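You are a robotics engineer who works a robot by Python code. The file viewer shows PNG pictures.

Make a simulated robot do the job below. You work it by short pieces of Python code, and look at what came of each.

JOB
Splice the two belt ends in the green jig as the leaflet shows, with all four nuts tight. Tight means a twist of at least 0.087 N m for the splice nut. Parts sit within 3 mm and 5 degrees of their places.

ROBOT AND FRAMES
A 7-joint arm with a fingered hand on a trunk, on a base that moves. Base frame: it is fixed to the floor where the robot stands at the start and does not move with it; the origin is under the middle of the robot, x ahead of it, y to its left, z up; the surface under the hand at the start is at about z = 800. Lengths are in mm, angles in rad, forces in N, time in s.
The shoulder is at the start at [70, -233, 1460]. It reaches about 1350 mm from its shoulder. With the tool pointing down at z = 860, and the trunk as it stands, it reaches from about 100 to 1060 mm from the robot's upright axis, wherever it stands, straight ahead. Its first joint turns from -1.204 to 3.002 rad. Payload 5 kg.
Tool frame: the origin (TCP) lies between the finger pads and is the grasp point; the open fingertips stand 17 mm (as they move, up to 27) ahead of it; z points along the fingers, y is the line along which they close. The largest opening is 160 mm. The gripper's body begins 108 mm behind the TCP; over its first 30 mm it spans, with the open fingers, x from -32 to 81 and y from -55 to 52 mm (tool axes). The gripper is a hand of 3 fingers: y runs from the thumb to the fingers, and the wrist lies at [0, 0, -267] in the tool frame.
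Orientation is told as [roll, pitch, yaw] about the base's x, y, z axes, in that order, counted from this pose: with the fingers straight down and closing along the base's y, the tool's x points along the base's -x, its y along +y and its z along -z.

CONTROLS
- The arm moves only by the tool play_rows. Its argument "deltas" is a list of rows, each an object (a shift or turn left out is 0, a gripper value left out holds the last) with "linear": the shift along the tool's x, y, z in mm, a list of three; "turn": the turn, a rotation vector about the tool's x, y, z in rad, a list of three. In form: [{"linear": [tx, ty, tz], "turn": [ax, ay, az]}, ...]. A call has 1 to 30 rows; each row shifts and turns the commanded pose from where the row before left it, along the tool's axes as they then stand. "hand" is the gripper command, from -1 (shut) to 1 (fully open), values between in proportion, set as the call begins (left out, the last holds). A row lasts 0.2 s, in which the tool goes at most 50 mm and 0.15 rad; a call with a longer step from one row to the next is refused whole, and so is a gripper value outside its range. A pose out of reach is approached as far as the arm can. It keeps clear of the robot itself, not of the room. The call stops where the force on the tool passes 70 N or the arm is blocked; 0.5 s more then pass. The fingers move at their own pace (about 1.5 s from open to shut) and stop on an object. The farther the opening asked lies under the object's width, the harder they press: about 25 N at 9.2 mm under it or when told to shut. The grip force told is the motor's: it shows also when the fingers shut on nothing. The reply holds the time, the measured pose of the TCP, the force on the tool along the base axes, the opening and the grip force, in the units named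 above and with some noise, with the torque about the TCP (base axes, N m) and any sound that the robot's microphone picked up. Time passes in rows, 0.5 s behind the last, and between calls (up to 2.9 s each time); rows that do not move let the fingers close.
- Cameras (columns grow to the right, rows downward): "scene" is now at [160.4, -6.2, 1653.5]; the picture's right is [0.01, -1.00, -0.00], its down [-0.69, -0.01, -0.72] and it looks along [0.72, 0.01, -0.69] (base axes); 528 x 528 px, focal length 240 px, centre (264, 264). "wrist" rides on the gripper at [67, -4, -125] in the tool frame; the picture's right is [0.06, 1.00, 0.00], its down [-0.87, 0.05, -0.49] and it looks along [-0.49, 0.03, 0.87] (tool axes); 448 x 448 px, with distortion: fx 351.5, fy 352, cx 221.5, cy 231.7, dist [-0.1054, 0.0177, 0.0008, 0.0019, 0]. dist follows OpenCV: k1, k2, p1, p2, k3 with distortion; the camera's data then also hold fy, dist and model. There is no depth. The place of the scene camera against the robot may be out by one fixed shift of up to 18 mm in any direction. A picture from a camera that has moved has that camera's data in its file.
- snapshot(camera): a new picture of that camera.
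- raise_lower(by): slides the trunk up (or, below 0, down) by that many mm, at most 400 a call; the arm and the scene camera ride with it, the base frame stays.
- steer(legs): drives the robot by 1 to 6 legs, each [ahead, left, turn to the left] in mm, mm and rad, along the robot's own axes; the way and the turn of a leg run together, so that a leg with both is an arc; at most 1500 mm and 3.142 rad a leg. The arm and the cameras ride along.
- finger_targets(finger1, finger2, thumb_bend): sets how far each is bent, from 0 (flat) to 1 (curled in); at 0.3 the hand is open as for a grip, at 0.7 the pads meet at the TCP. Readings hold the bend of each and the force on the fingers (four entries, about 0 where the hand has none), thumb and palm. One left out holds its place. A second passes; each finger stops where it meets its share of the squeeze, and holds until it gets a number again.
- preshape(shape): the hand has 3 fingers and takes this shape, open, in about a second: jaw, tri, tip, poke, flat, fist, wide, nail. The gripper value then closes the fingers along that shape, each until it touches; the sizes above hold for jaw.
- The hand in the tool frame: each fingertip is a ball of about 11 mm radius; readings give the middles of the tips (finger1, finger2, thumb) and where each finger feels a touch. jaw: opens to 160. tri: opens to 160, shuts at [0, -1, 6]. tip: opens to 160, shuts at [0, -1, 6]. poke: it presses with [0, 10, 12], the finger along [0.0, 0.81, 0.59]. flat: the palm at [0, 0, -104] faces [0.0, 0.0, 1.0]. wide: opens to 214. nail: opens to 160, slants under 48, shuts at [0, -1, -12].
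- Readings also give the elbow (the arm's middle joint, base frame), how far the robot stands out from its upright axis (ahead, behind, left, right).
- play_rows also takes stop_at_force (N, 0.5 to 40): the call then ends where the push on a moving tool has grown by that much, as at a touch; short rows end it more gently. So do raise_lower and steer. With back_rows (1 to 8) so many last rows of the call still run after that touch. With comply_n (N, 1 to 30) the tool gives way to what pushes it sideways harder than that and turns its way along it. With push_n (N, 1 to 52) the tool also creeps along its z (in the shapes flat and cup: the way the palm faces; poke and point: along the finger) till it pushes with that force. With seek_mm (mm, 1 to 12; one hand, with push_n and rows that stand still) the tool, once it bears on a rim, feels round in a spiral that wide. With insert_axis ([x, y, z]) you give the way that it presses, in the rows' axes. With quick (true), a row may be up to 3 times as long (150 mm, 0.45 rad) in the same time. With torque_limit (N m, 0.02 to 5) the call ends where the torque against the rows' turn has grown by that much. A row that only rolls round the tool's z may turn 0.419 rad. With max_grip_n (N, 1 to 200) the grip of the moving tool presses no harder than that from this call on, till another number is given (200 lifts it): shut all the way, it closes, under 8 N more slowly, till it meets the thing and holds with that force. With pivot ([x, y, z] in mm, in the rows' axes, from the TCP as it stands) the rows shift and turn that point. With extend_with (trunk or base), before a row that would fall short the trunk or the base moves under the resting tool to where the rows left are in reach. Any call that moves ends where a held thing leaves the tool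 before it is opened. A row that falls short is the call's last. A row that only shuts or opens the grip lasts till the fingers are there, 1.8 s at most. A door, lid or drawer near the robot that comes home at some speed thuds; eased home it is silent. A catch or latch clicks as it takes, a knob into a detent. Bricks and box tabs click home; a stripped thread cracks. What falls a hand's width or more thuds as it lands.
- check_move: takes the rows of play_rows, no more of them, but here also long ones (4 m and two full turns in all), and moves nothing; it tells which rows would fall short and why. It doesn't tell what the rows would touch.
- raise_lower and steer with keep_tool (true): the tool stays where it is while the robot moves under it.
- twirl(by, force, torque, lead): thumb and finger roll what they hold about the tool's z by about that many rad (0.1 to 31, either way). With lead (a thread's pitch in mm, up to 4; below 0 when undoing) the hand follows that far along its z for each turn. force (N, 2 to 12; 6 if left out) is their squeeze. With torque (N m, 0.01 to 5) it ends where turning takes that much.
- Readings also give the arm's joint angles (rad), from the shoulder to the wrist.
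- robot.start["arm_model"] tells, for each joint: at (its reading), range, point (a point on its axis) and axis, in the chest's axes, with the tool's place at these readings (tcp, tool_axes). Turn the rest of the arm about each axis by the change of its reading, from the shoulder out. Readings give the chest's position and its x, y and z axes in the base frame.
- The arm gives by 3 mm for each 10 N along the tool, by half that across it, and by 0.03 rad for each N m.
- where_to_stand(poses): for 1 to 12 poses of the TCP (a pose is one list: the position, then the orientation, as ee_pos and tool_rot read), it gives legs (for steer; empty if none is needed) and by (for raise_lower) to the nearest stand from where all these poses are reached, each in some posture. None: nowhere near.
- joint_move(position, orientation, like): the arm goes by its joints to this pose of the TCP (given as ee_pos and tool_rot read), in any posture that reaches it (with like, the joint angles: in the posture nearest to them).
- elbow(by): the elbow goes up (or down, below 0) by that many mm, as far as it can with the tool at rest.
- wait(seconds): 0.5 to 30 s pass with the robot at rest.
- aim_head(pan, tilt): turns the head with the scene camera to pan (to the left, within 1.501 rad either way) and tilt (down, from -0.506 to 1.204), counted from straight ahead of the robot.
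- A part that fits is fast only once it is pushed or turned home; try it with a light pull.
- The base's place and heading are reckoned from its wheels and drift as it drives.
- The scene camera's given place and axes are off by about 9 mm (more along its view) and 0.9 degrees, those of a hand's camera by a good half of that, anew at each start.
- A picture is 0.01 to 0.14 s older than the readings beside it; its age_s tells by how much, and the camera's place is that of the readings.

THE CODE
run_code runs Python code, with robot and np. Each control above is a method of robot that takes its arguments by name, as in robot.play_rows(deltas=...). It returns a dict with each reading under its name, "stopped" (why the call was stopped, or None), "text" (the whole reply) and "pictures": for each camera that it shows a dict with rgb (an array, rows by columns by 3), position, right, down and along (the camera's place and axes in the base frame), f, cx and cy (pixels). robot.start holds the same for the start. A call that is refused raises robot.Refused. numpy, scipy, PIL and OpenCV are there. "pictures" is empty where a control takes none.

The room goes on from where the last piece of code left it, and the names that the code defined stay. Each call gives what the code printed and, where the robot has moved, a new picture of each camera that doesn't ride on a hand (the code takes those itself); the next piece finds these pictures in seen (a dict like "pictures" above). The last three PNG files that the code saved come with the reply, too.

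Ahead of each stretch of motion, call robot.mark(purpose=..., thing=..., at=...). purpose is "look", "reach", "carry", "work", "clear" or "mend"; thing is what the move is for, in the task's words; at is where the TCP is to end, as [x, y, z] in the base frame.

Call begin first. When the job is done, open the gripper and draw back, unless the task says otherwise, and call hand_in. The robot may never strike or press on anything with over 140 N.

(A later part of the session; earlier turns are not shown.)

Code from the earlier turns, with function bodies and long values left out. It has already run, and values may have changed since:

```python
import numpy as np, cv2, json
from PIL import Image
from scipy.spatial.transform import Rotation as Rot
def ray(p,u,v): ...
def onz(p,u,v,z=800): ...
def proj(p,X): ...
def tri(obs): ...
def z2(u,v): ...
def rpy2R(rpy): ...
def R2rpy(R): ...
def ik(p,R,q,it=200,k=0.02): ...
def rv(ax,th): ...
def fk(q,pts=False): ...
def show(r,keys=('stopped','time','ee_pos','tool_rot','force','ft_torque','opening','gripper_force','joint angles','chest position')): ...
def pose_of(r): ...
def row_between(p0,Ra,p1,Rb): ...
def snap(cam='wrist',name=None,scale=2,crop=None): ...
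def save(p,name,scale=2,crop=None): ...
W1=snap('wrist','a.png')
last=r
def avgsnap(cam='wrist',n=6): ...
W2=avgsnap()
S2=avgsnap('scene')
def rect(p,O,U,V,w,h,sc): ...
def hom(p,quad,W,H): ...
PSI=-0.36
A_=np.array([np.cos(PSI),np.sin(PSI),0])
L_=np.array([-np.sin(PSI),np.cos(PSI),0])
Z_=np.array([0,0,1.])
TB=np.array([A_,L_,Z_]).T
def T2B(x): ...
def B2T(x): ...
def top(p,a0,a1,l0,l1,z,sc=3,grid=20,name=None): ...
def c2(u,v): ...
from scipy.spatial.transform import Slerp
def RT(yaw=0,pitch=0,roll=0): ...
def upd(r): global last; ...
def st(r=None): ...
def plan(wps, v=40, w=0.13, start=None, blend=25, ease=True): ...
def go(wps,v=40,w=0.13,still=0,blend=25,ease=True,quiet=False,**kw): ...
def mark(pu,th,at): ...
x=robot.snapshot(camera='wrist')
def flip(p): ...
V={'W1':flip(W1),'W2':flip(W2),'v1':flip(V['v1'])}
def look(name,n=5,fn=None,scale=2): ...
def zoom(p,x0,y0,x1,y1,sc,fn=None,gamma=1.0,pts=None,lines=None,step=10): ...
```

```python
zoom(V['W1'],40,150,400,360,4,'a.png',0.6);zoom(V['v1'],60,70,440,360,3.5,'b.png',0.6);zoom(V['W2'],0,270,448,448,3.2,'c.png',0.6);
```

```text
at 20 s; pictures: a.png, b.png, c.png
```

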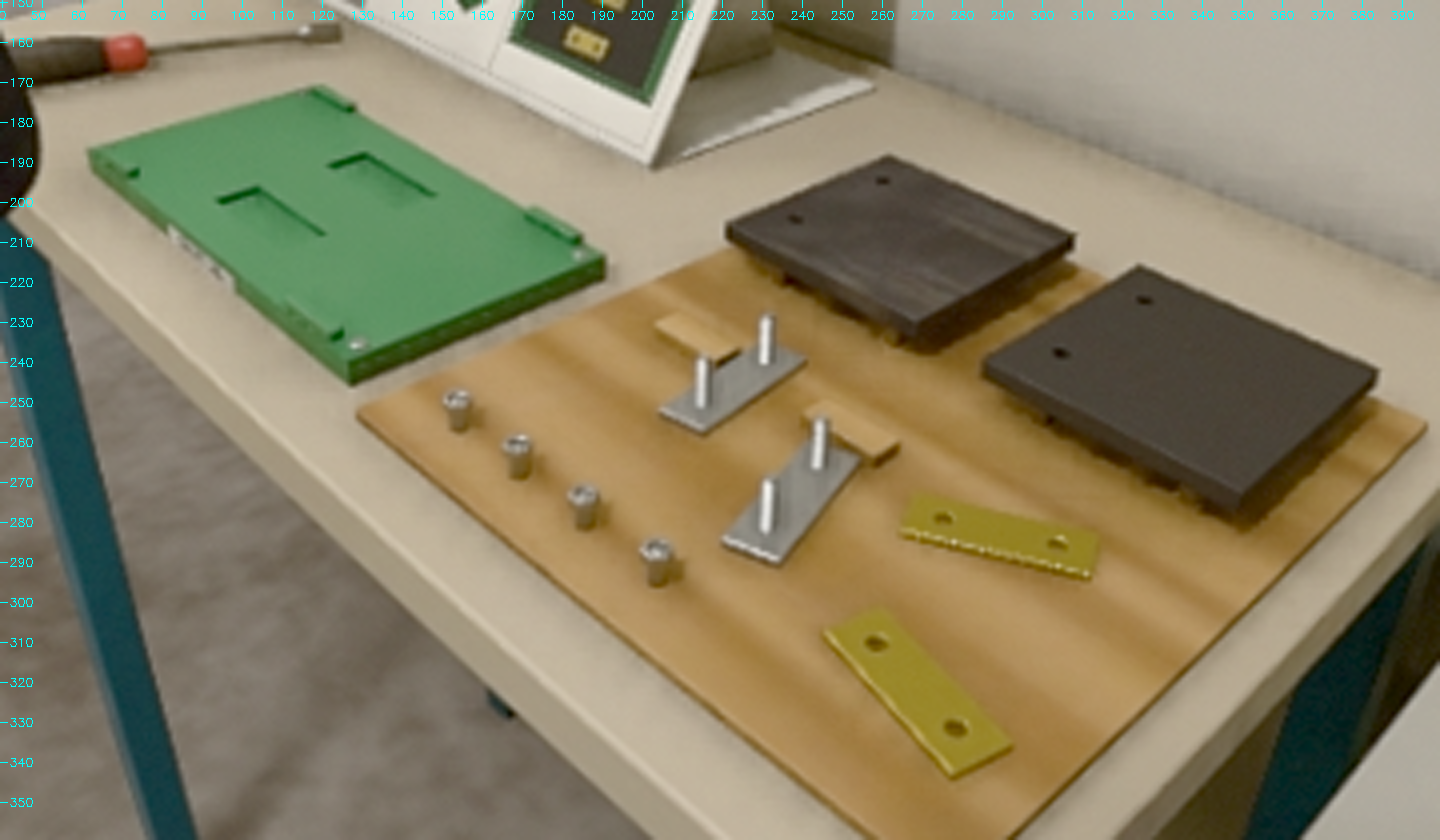

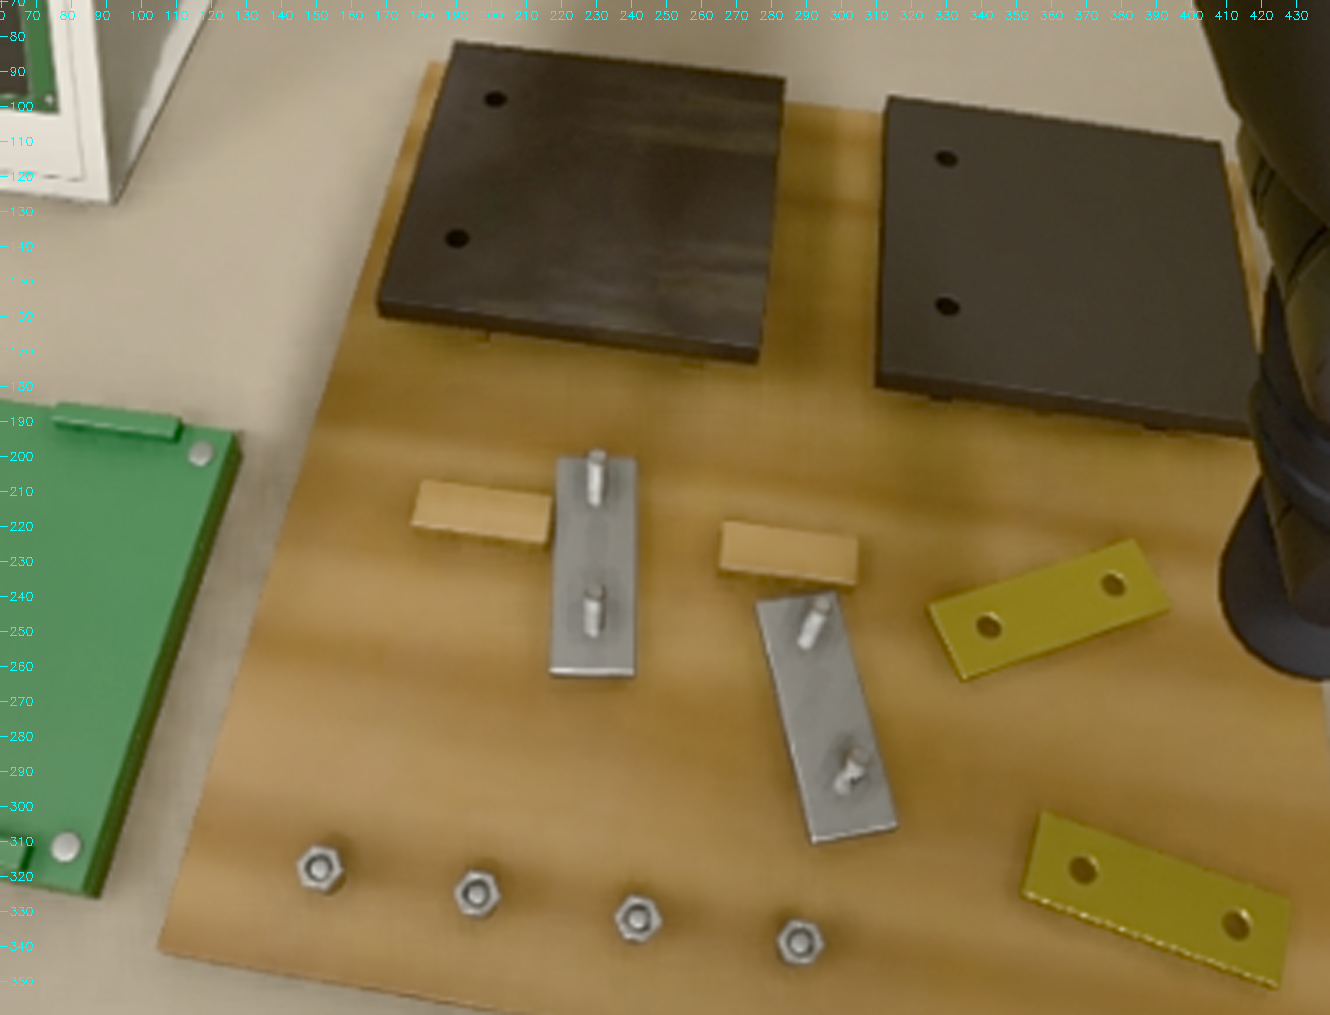

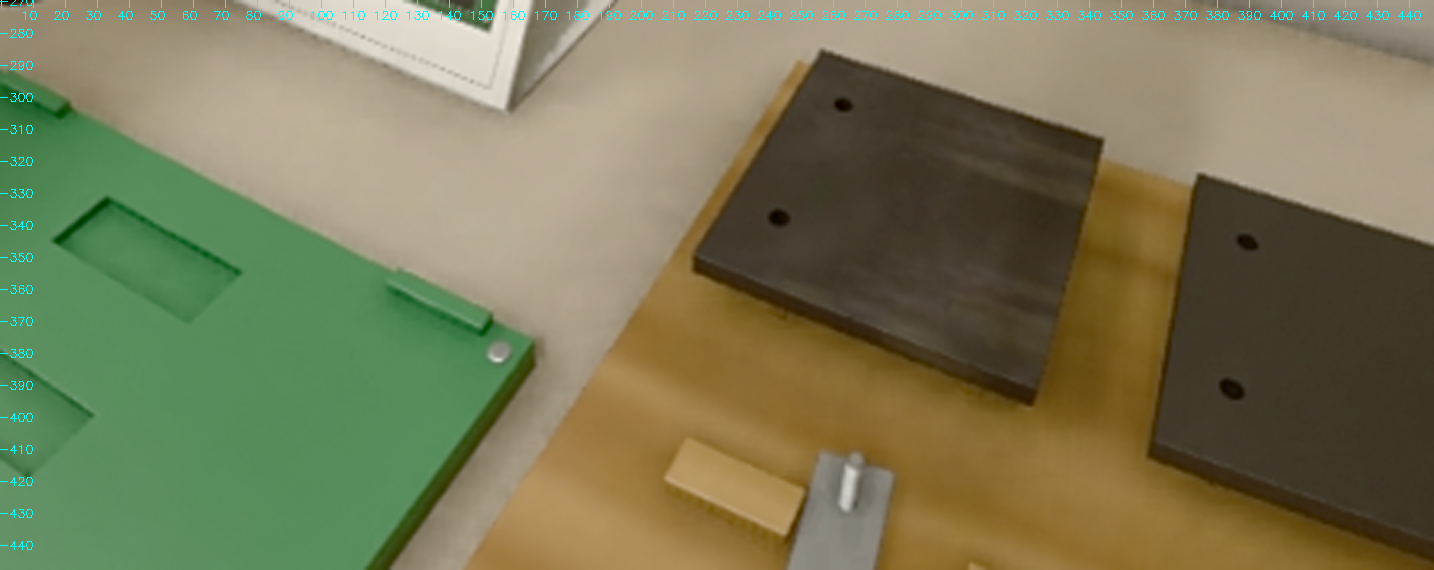

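```python
from scipy.optimize import least_squares
OBS={}
def add(view,x0,y0,sc,**pts):
    for n,(x,y) in pts.items(): OBS[(view,n)]=np.array([x0+(x+.5)/sc-.5,y0+(y+.5)/sc-.5])
add('W1',40,150,4,b1h1=(882,181),b1h2=(795,218),b2h1=(1144,300),b2h2=(1061,353),b1BL=(888,154),b1BR=(1076,233),b1FL=(725,224),b1FR=(915,321),b2BL=(1139,263),b2BR=(1379,370),b2FL=(982,359),b2FR=(1237,494),sB=(579,255),sF=(358,344),g1a=(943,518),g1b=(1058,544),g2a=(876,642),g2b=(955,727),bdFL=(357,412),leaf=(653,168),pBBL=(363,152),pBFL=(327,166),pBBR=(438,194),pFBL=(258,186),pFFL=(216,201),pFBR=(327,234))
add('W1',140,210,8,n1=(115,318),n2=(235,408),n3=(367,508),n4=(514,617),s1Bt=(736,154),s1Ft=(607,237),s2Bt=(843,358),s2Ft=(738,483),p1FL=(515,339),p1FR=(608,379),p1BR=(816,234),p2FL=(641,594),p2FR=(757,640),k1FL=(507,177),k1FR=(628,240),k2FR=(948,438),k2BR=(1001,401))
add('v1',60,70,3.5,b1h1=(495,99),b1h2=(457,238),b2h1=(946,158),b2h2=(947,306),b1BL=(455,42),b1BR=(785,78),b1FL=(378,301),b1FR=(759,346),b2BL=(888,96),b2BR=(1220,142),b2FL=(875,371),sB=(200,453),sF=(65,846),g1a=(989,626),g1b=(1113,584),g2a=(1083,870),g2b=(1237,924),bdFL=(158,947),leaf=(110,202))
add('v1',140,190,7,n1=(79,896),n2=(394,947),n3=(716,997),n4=(1040,1045),s1Bt=(634,73),s1Ft=(630,343),s2Bt=(1085,371),s2Ft=(1159,671),p1FL=(539,499),p1FR=(709,502),p1BR=(711,77),p1BL=(555,74),p2FL=(1063,841),p2FR=(1235,811),p2BL=(950,366),p2BR=(1110,343),k1FL=(262,208),k1FR=(532,246),k1BR=(544,153),k1BL=(284,119),k2FR=(1152,329),k2BR=(1157,236))
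add('W2',0,270,3.2,b1h1=(843,104),b1h2=(779,217),b2h1=(1247,242),b2h2=(1232,389),b1BL=(821,49),b1BR=(1104,139),b1FL=(694,255),b1FR=(1036,388),b2BL=(1198,173),b2FL=(1149,440),sB=(499,351),leaf=(508,112),pBBL=(107,196),pBFL=(52,240),pBBR=(243,271),pBFR=(189,323),pFBR=(95,414),s1Bt=(855,459),p1BR=(894,470),p1BL=(819,451),k1FL=(664,478),k1FR=(786,534),k1BR=(805,487),k1BL=(687,437))
def camR(p):
    M=np.array([p['right'],p['down'],p['along']]).T;U,_,Vt=np.linalg.svd(M);return U@Vt
def corr(p,he,dv=None):
    R=camR(p);pos=np.array(p['position'])+R@he[:3];R=R@Rot.from_rotvec(he[3:6]).as_matrix()
    if dv is not None: pos=pos+dv[:3];R=Rot.from_rotvec(dv[3:]).as_matrix()@R
    q=dict(p);q['position']=pos;q['right'],q['down'],q['along']=R.T;return q
def pj(p,X):
    C=(np.atleast_2d(X)-p['position'])@np.array([p['right'],p['down'],p['along']]).T
    x=C[:,0]/C[:,2];y=C[:,1]/C[:,2];k1,k2,p1,p2,_=p['dist'];r2=x*x+y*y;d=1+k1*r2+k2*r2*r2
    return np.stack([p['f']*(x*d+2*p1*x*y+p2*(r2+2*x*x))+p['cx'],p['fy']*(y*d+p1*(r2+2*y*y)+2*p2*x*y)+p['cy']],1)
HE=np.zeros(6);PTS={};DV={};EXTRA=[]
def BA(verbose=True,sp=0.4,sr=0.0015):
    global HE
    views=sorted({v for v,n in OBS});names=sorted({n for v,n in OBS if sum((w,n) in OBS for w in views)>1})
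    for n in names:
        if n not in PTS:
            v=[w for w in views if (w,n) in OBS][-1];PTS[n]=onz(V[v],*OBS[(v,n)],955)
    x0=np.r_[HE,np.concatenate([DV.get(v,np.zeros(6)) for v in views]),np.concatenate([PTS[n] for n in names])]
    idx={v:[i for i,n in enumerate(names) if (v,n) in OBS] for v in views};uv={v:np.array([OBS[(v,names[i])] for i in idx[v]]) for v in views}
    def f(x,rep=False):
        he=x[:6];dv=x[6:6+6*len(views)].reshape(-1,6);X=x[6+6*len(views):].reshape(-1,3)
        out=[he[:3]/3,he[3:]/0.006]
        for k,v in enumerate(views):
            out+=[dv[k]/(np.array([50,50,5,.01,.01,.1]) if v=='W1' else np.array([sp]*3+[sr]*3))]
            if idx[v]:
                e=pj(corr(V[v],he,dv[k]),X[idx[v]])-uv[v];out.append(e.ravel()/0.3)
                if rep: print(v,'dv',B2T(dv[k][:3]),np.round(B2T(dv[k][3:])*1000,1),'rms',round(float(np.sqrt((e**2).mean())),2),[(names[i],np.round(ee,1).tolist()) for i,ee in zip(idx[v],e) if np.abs(ee).max()>0.8])
        for g in EXTRA: out.append(g(he))
        return np.concatenate(out)
    sol=least_squares(f,x0,loss='soft_l1',f_scale=2.0,x_scale='jac',max_nfev=30);x=sol.x
    HE=x[:6].copy();f(x,True)
    for k,v in enumerate(views):DV[v]=x[6+6*k:12+6*k]
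    C=np.linalg.pinv(sol.jac.T@sol.jac);sd=np.sqrt(np.diag(C))
    print('HE',HE[:3],HE[3:]*1000,'sd',sd[:3],sd[3:6]*1000)
    for i,n in enumerate(names):
        PTS[n]=x[6+6*len(views)+3*i:][:3]
        if verbose is True or (verbose and any(n.startswith(k) for k in verbose)): print(n,B2T(PTS[n]),end='; ')
def C(v): return corr(V[v],HE,DV.get(v))
BA()
mark('reach','stud plate',[885,295,960])
r=upd(robot.preshape(shape='nail'));st(r)
look('v1n',fn='a.png');
```

```text
W1 dv [10.01 19.3  -0.27] [ 0.2  1.9 -3. ] rms 0.17 []
W2 dv [ 0.05 -0.04  0.01] [ 0.1 -0.3  0.1] rms 0.12 []
v1 dv [-0.05  0.04 -0.01] [-0.2  0.2 -0.1] rms 0.13 []
HE [0.7  1.44 0.44] [0.61 1.27 0.25] sd [2.74 1.61 1.67] [5.29 3.72 4.21]
b1BL [1078.07  370.85  947.44]; b1BR [1079.13  258.68  947.21]; b1FL [964.53 369.22 946.98]; b1FR [965.93 258.3  946.82]; b1h1 [1052.    351.73  947.82]; b1h2 [990.76 351.1  948.18]; b2BL [1077.39  224.1   946.74]; b2BR [1078.51  111.88  945.84]; b2FL [964.76 224.5  944.65]; b2h1 [1051.33  204.92  946.92]; b2h2 [990.17 204.46 946.84]; bdFL [783.15 384.01 920.46]; g1a [899.03 186.82 925.75]; g1b [917.85 151.29 925.12]; g2a [835.97 162.48 925.48]; g2b [827.49 123.43 925.1 ]; k1BL [918.58 347.63 927.24]; k1BR [920.19 310.57 926.04]; k1FL [904.3  347.65 926.77]; k1FR [903.   309.26 930.24]; k2BR [918.79 224.24 929.06]; k2FR [904.63 224.14 928.01]; leaf [1014.58  479.47  919.16]; n1 [805.71 346.18 936.22]; n2 [806.07 308.47 936.17]; n3 [806.38 270.69 935.86]; n4 [806.7  232.94 935.57]; p1BL [928.78 310.3  932.63]; p1BR [935.85 289.05 927.14]; p1FL [867.88 302.34 926.17]; p1FR [870.9  280.19 926.97]; p2FL [833.39 230.87 926.76]; p2FR [840.38 209.75 926.24]; pBBL [897.15 569.   932.84]; pBBR [897.42 501.37 933.85]; pBFL [874.93 570.26 931.21]; pFBR [837.49 501.46 932.7 ]; s1Bt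 [921.42 298.15 948.07]; s1Ft [881.78 292.66 948.11]; s2Bt [886.93 235.71 948.07]; s2Ft [849.67 224.08 946.3 ]; sB [914.52 411.22 931.71]; sF [800.55 409.92 932.08]; t 20.4 stop None | T [ 815.22  284.84 1104.5 ] rpy [-0.002, -0.003, 0.098] | F [0.05 0.44 0.3 ] M [-0.04  0.   -0.02] | open 160.0 grip 0.0 | q [ 1.76  0.81 -2.    2.24 -1.26 -0.08  1.3 ] | chest z 1537.9
    finger forces: [0.1, 0.0, 0.1, 0.1, 0.1, 0.1]
    fingertips: [[15.0, 90.1, 6.4], [-14.9, 90.0, 6.8], [0.2, -92.4, 4.2]]
at 20 s; pictures: scene, a.png
```

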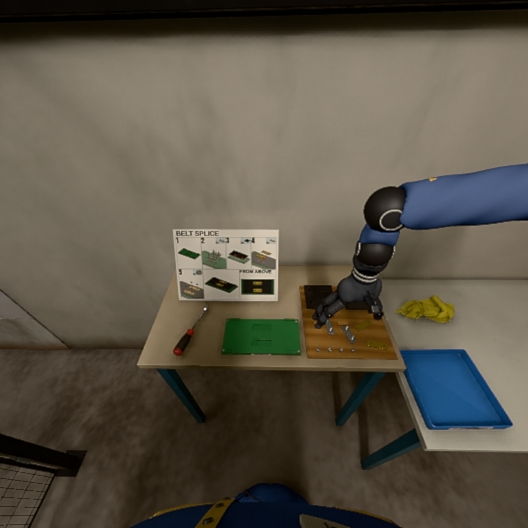

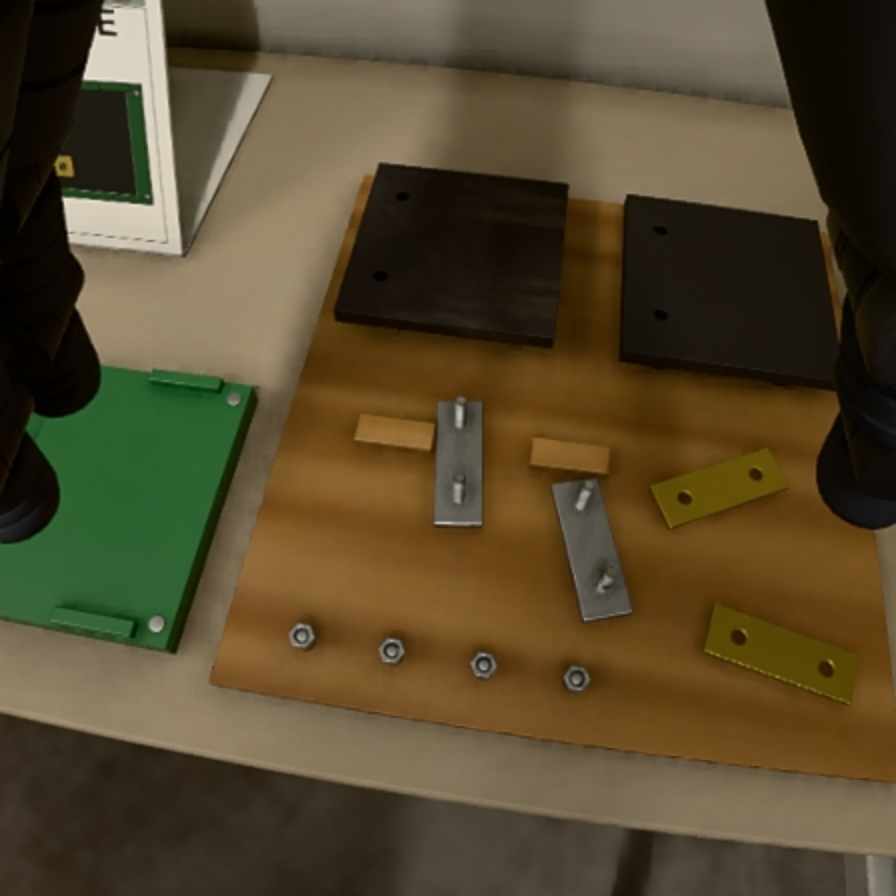

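```python
def H(op): return float(np.clip(op/80-1,-1,1))
r=go(([885,294,1020],RT(0.137)),hand=H(36),still=2)
look('v2',fn='a.png');save(snap('scene'),'b.png',8,(280,270,400,370))
```

```text
t 22.3 stop None | T [ 884.65  293.98 1017.6 ] rpy [-0.003, 0.005, 0.139] | F [-0.34 -0.23  0.1 ] M [-0.   -0.02  0.  ] | open 51.0 grip 0.1 | q [ 1.64  0.73 -2.03  2.   -1.18 -0.13  1.1 ] | chest z 1538.4
    mean force: [0.35, 0.03, 0.52]
    finger forces: [0.0, 0.0, 0.1, 0.0, 0.0, 0.1]
    fingertips: [[15.1, 31.4, -11.2], [-15.2, 31.4, -11.5], [0.4, -43.4, -0.7]]
    joints allow a turn about the tool's z of: [1.92, -4.189]
at 23 s; pictures: scene, a.png, b.png
```

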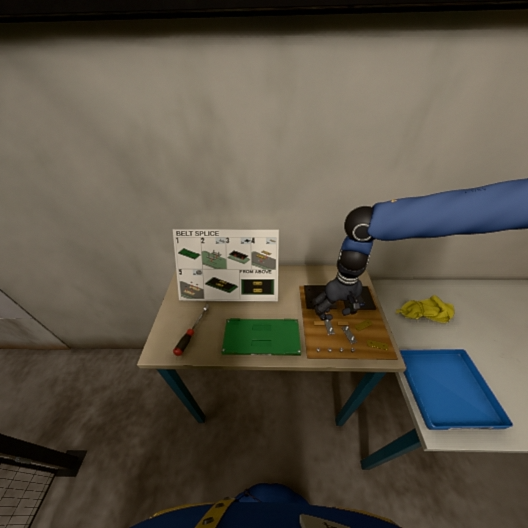

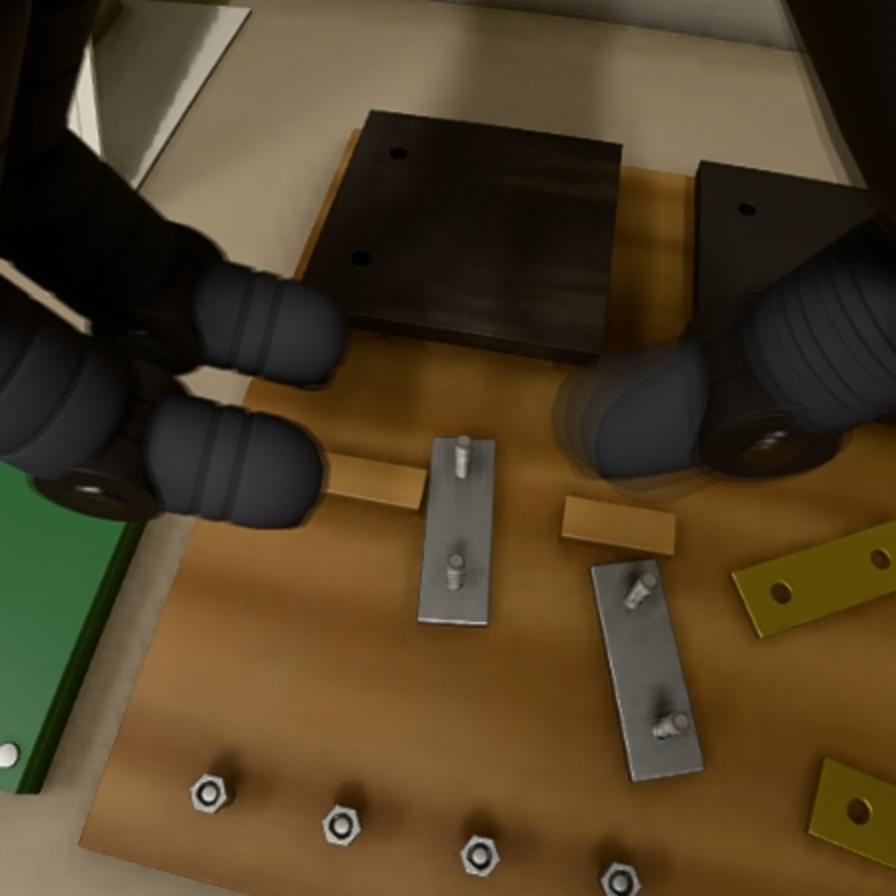

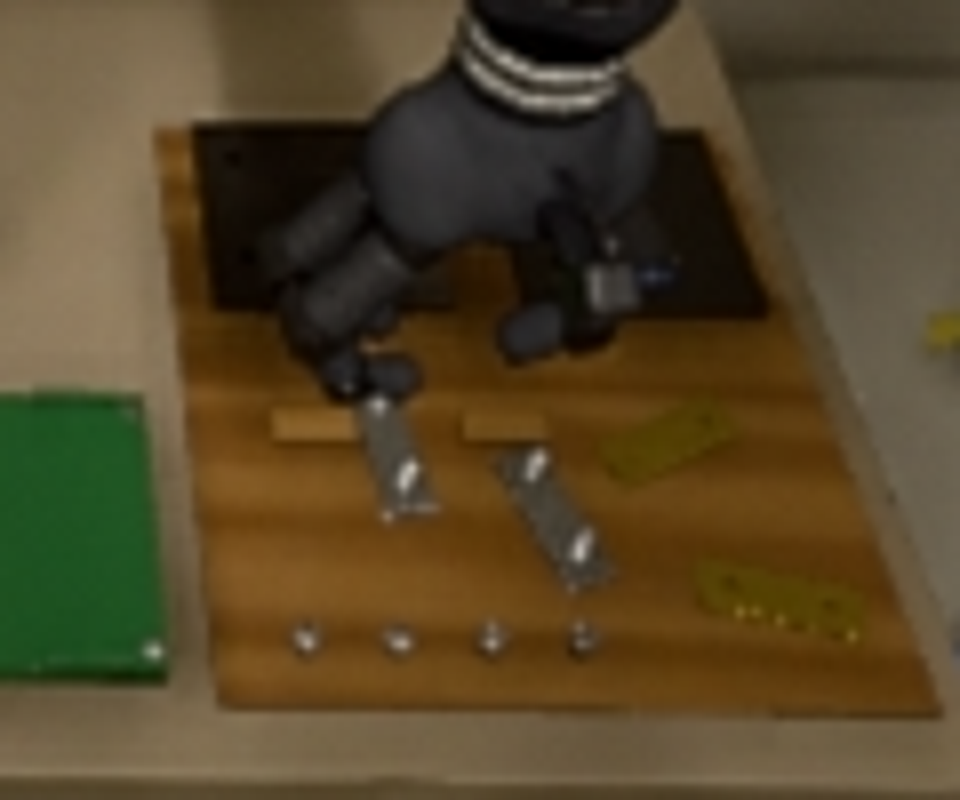

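```python
def rd(t=0.5):
    r=upd(robot.wait(seconds=t));st(r);return r
rd();look('v2',fn='a.png');print(V['v2']['position'],camR(V['v2']))
zoom(V['v2'],0,40,448,448,3,'b.png',0.55,pts=pj(corr(V['v2'],HE),np.array(list(PTS.values()))),step=20);
```

```text
t 23.3 stop None | T [ 884.59  293.85 1017.7 ] rpy [-0.003, 0.005, 0.139] | F [0.09 0.89 0.5 ] M [-0.02 -0.02 -0.01] | open 36.5 grip 0.1 | q [ 1.64  0.73 -2.03  2.   -1.18 -0.13  1.1 ] | chest z 1538.4
    mean force: [0.03, -0.24, -0.02]
    finger forces: [0.1, 0.0, 0.0, 0.1, 0.0, 0.0]
    fingertips: [[15.3, 28.4, -12.0], [-14.5, 28.4, -12.5], [0.1, -30.1, -13.3]]
[ 866.   -25.6 1143.3] [[-0.16 -0.86  0.48]
 [-0.99  0.14 -0.08]
 [ 0.   -0.49 -0.87]]
at 23 s; pictures: scene, a.png, b.png
```

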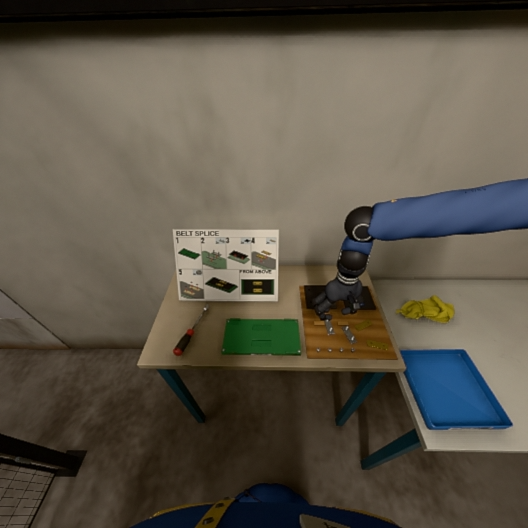

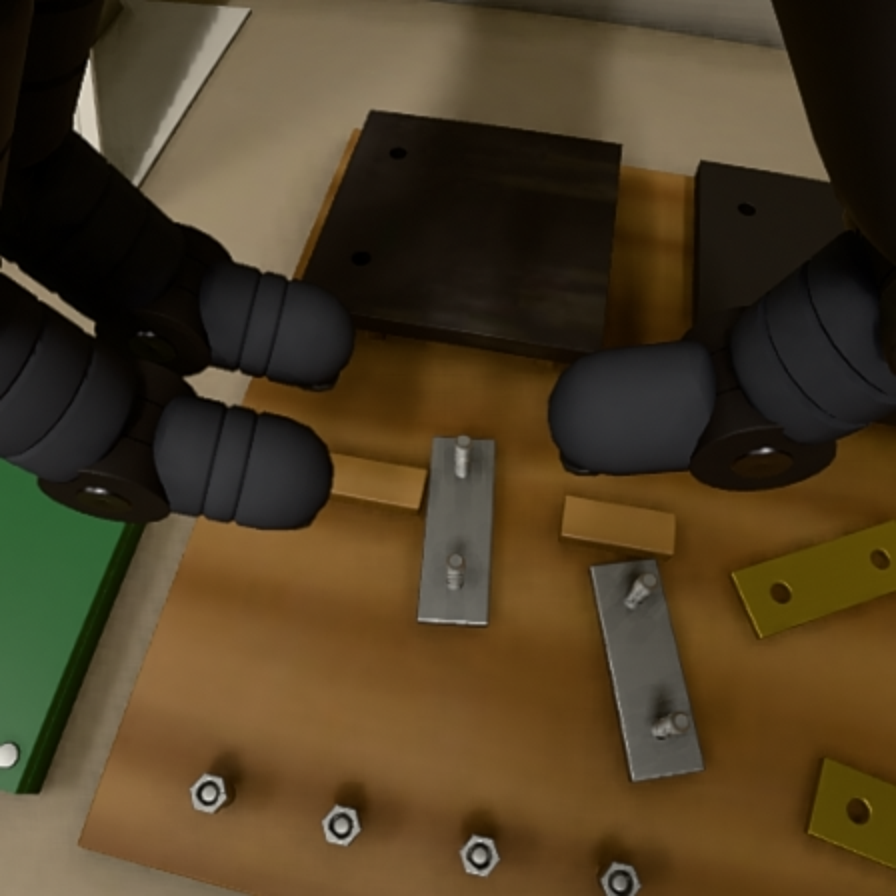

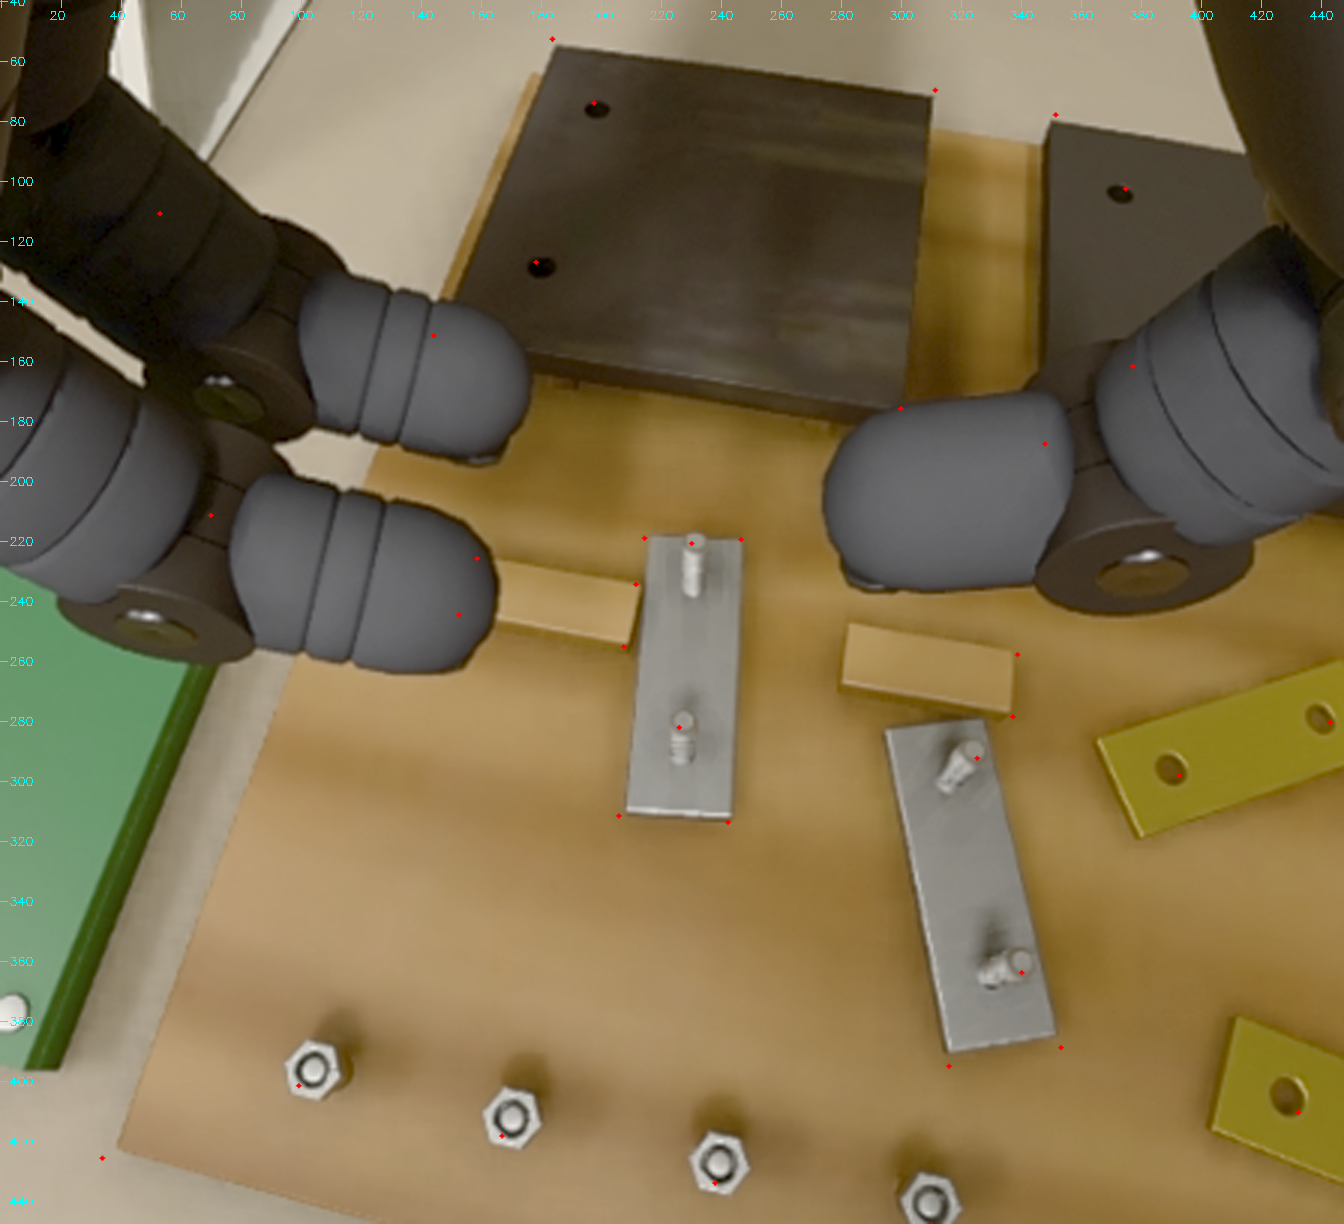

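```python
add('v2',0,40,3,b1h1=(597,109),b1h2=(541,267),b2h1=(1120,194),b1BL=(556,45),b1BR=(933,97),b2BL=(1051,121),g1a=(1171,769),g1b=(1321,718),g2a=(1288,1096),bdFL=(117,1148),n1=(313,1070),n2=(512,1118),n3=(719,1163),n4=(930,1202),s1Bt=(695,542),s1Ft=(684,722),s2Bt=(972,751),s2Ft=(1020,963),p1FL=(626,812),p1FR=(733,816),p1BR=(743,539),p1BL=(649,536),p2FL=(948,1052),p2FR=(1056,1034),p2BL=(885,730),p2BR=(983,718),k1FR=(628,643),k1BR=(640,583),k2FR=(1010,711),k2BR=(1015,653))
BA()
def ballcirc(p,c,r=11):
    d=c-p['position'];D=np.linalg.norm(d);d/=D;e1=np.cross(d,[0,0,1.]);e1/=np.linalg.norm(e1);e2=np.cross(d,e1)
    t=np.linspace(0,2*np.pi,40)[:,None];return pj(p,c+r*D/np.sqrt(D*D-r*r)*(np.cos(t)*e1+np.sin(t)*e2))
def tips(v):
    r=V[v]['reading'];p,R=pose_of(r);return [p+R@np.array(t) for t in r['fingertips']]
pc=corr(V['v2'],HE)
zoom(V['v2'],60,110,380,290,4,'a.png',0.55,lines=[ballcirc(pc,c) for c in tips('v2')]);
```

```text
W1 dv [ 2.32  4.31 -0.16] [ 3.7  2.1 -1. ] rms 0.18 []
W2 dv [ 0.1  -0.27  0.11] [-0.5 -0.5  0.5] rms 0.12 []
v1 dv [-0.07 -0.07 -0.16] [-0.1  0.8  0.1] rms 0.2 []
v2 dv [-0.03  0.35  0.06] [ 0.  -0.4 -1. ] rms 0.1 []
HE [ 0.39  0.76 -0.08] [-3.02  3.67  0.76] sd [2.7  1.44 1.62] [4.1  3.16 3.45]
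b1BL [1091.75  374.06  934.58]; b1BR [1093.18  256.99  933.93]; b1FL [973.49 372.64 934.04]; b1FR [975.04 256.77 933.78]; b1h1 [1064.73  354.24  934.82]; b1h2 [1000.82  353.71  935.22]; b2BL [1091.49  220.88  933.41]; b2BR [1092.36  103.51  932.76]; b2FL [973.79 221.41 931.53]; b2h1 [1064.21  200.82  933.74]; b2h2 [1000.33  200.41  933.8 ]; bdFL [783.5  388.01 907.85]; g1a [905.01 182.06 911.83]; g1b [924.33 144.74 911.58]; g2a [839.16 156.53 911.74]; g2b [830.03 115.68 911.62]; k1BL [925.04 349.98 914.23]; k1BR [926.41 311.26 913.5 ]; k1FL [910.57 350.22 912.99]; k1FR [909.35 310.2  916.45]; k2BR [925.19 220.99 915.72]; k2FR [910.97 220.98 914.33]; leaf [1025.07  486.99  905.44]; n1 [807.83 349.09 922.58]; n2 [808.17 309.54 922.55]; n3 [808.47 270.03 922.22]; n4 [808.95 230.45 921.8 ]; p1BL [938.65 311.68 914.96]; p1BR [943.43 288.9  913.36]; p1FL [871.86 302.47 913.04]; p1FR [875.42 279.39 913.61]; p2BL [901.58 248.77 912.75]; p2BR [909.13 226.43 911.85]; p2FL [836.39 228.08 913.18]; p2FR [843.67 206.09 912.51]; pBBL [902.86 580.23 920.06]; pBBR [903.25 510.24 920.82]; pBFL [879.77 581.73 918.3 ]; pFBR [840.86 510.65 919.55]; s1Bt [928.64 298.54 935.08]; s1Ft [887.11 292.74 935.32]; s2Bt [892.65 233.47 934.86]; s2Ft [852.98 220.88 934.05]; sB [921.2  416.51 918.25]; sF [802.26 415.53 918.69];
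at 23 s; pictures: a.png
```

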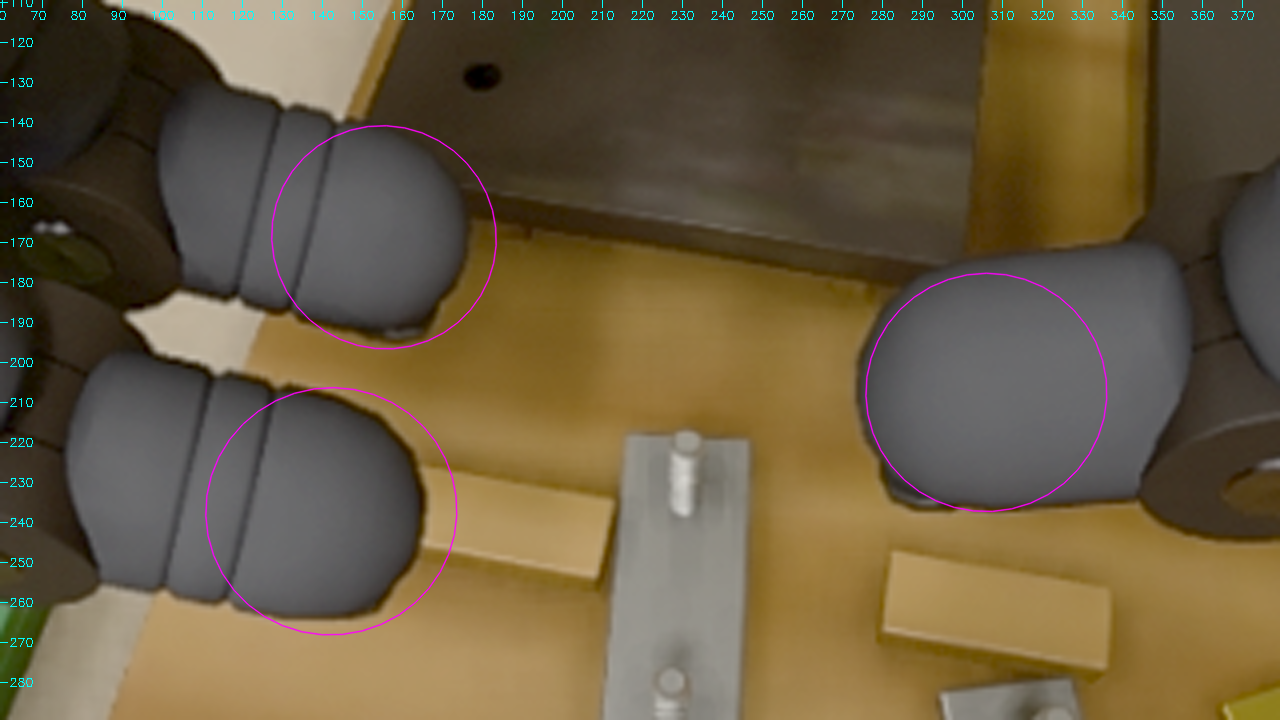

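```python
def intool(v,u,vv,axis,val,cam=None):
    p=cam or corr(V[v],HE);P0,R=pose_of(V[v]['reading']);o,d=ray(p,u,vv);o=R.T@(o-P0);d=R.T@d
    return o+d*(val-o[axis])/d[axis]
_t=np.array(tips('v2'));_uv=np.array([[137,235],[150.5,166.5],[304.5,206]])
EXTRA=[lambda he:((pj(corr(V['v2'],he),_t)-_uv)/1.8).ravel()]
BA(verbose=('p1','p2','s','n'))
print()
for x in (10,12,14): print('thumb knuckle',intool('v2',381,230,0,x),'edge',intool('v2',381,245,0,x),intool('v2',345,232,0,x),intool('v2',417,225,0,x))
for x in (24,26,28): print('f1 knuckle',intool('v2',51,250,0,x),intool('v2',55,260,0,x),intool('v2',19,240,0,x),intool('v2',85,253,0,x))
for x in (-6,-4,-2): print('f2 knuckle',intool('v2',76,172,0,x))
for x in (3,5,7): print('thumb nail',intool('v2',283,233,0,x),intool('v2',293,237,0,x))
for x in (-12,-10,-8): print('f2 nail',intool('v2',166,192,0,x),intool('v2',155,194,0,x))
top(C('v2'),790,960,110,380,913,5,10,'a.png');
```

```text
W1 dv [1.49 4.12 0.27] [ 4.8  2.4 -1. ] rms 0.18 []
W2 dv [-0.12 -0.34  0.07] [-0.7  0.2  0.5] rms 0.12 []
v1 dv [ 0.15  0.01 -0.13] [0.1 0.3 0.2] rms 0.2 []
v2 dv [-0.04  0.34  0.06] [ 0.1 -0.5 -1. ] rms 0.1 []
HE [1.69 1.07 1.04] [-6.    4.33  1.47] sd [0.61 0.57 1.12] [3.71 3.12 3.26]
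n1 [807.82 347.63 921.67]; n2 [808.13 308.12 921.66]; n3 [808.39 268.65 921.36]; n4 [808.83 229.12 920.98]; p1BL [938.3  310.1  914.02]; p1BR [943.21 287.38 912.15]; p1FL [871.71 300.99 912.  ]; p1FR [875.25 277.94 912.58]; p2BL [901.36 247.32 911.64]; p2BR [908.88 225.   910.76]; p2FL [836.21 226.72 912.29]; p2FR [843.46 204.75 911.62]; s1Bt [928.5  297.04 933.88]; s1Ft [887.   291.28 934.22]; s2Bt [892.48 232.07 933.8 ]; s2Ft [852.83 219.53 933.1 ]; sB [921.16 414.89 916.97]; sF [802.3  413.99 917.75]; 
thumb knuckle [ 10.   -56.89 -16.17] edge [ 10.   -61.71  -4.01] [ 10.   -44.87 -13.22] [ 10.   -67.69 -21.15]
thumb knuckle [ 12.   -55.1  -19.94] edge [ 12.   -59.75  -8.2 ] [ 12.   -43.5  -17.09] [ 12.   -65.52 -24.75]
thumb knuckle [ 14.   -53.31 -23.7 ] edge [ 14.   -57.79 -12.4 ] [ 14.   -42.13 -20.96] [ 14.   -63.35 -28.34]
f1 knuckle [ 24.    57.19 -14.5 ] [24.   60.05 -4.78] [ 24.    65.45 -21.35] [ 24.    45.08 -13.94]
f1 knuckle [ 26.    54.28 -19.56] [ 26.   57.  -10.3] [ 26.    62.15 -26.1 ] [ 26.    42.72 -19.04]
f1 knuckle [ 28.    51.37 -24.63] [ 28.    53.95 -15.81] [ 28.    58.86 -30.84] [ 28.    40.37 -24.13]
f2 knuckle [ -6.    54.7  -18.83]
f2 knuckle [ -4.    53.05 -21.7 ]
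f2 knuckle [ -2.    51.4  -24.57]
thumb nail [  3.   -25.28   4.13] [  3.   -29.92   7.32]
thumb nail [  5.   -24.67   0.14] [  5.   -29.16   3.23]
thumb nail [  7.   -24.06  -3.85] [  7.   -28.4   -0.85]
f2 nail [-12.    24.37   1.5 ] [-12.    29.47   3.56]
f2 nail [-10.    23.61  -1.67] [-10.    28.58   0.34]
f2 nail [-8.   22.86 -4.83] [-8.   27.69 -2.88]
at 23 s; pictures: a.png
```

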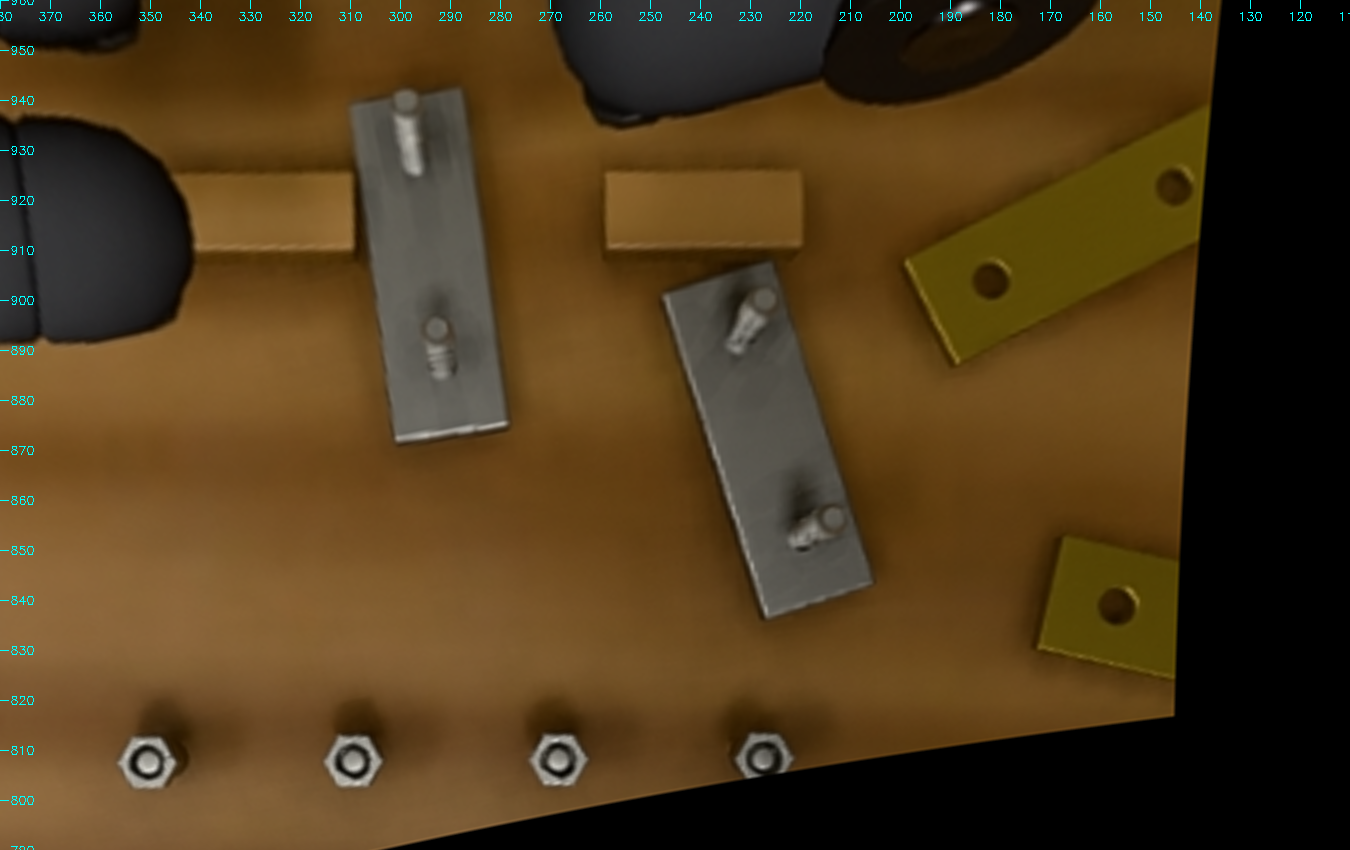

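```python
def axv(yaw): return np.array([np.cos(yaw),np.sin(yaw),0])
def lat(yaw): return np.array([-np.sin(yaw),np.cos(yaw),0])
y2=0.304;g2=np.array([872.4,226.0,908])-3.5*axv(y2)+0.8*lat(y2)
mark('reach','stud plate',g2)
r=go(([g2[0],g2[1],955],RT(y2)),still=1);print(g2)
look('v3');pc=corr(V['v3'],HE)
zoom(V['v3'],0,0,448,448,3,'a.png',0.6,pts=pj(pc,np.array(list(PTS.values()))),step=20);
```

```text
t 24.7 stop None | T [871.74 226.94 957.2 ] rpy [0.003, -0.001, 0.303] | F [-0.06 -0.13 -0.7 ] M [-0.01  0.02 -0.01] | open 36.7 grip 0.1 | q [ 1.6   0.82 -2.12  1.98 -1.07 -0.19  0.8 ] | chest z 1532.9
    finger forces: [0.0, 0.0, 0.1, 0.0, 0.0, 0.0]
    fingertips: [[14.8, 29.6, -11.8], [-14.9, 29.2, -12.3], [-0.1, -30.8, -13.4]]
    joints allow a turn about the tool's z of: [2.269, -3.84]
[868.82 225.72 908.  ]
at 25 s; pictures: scene, a.png
```

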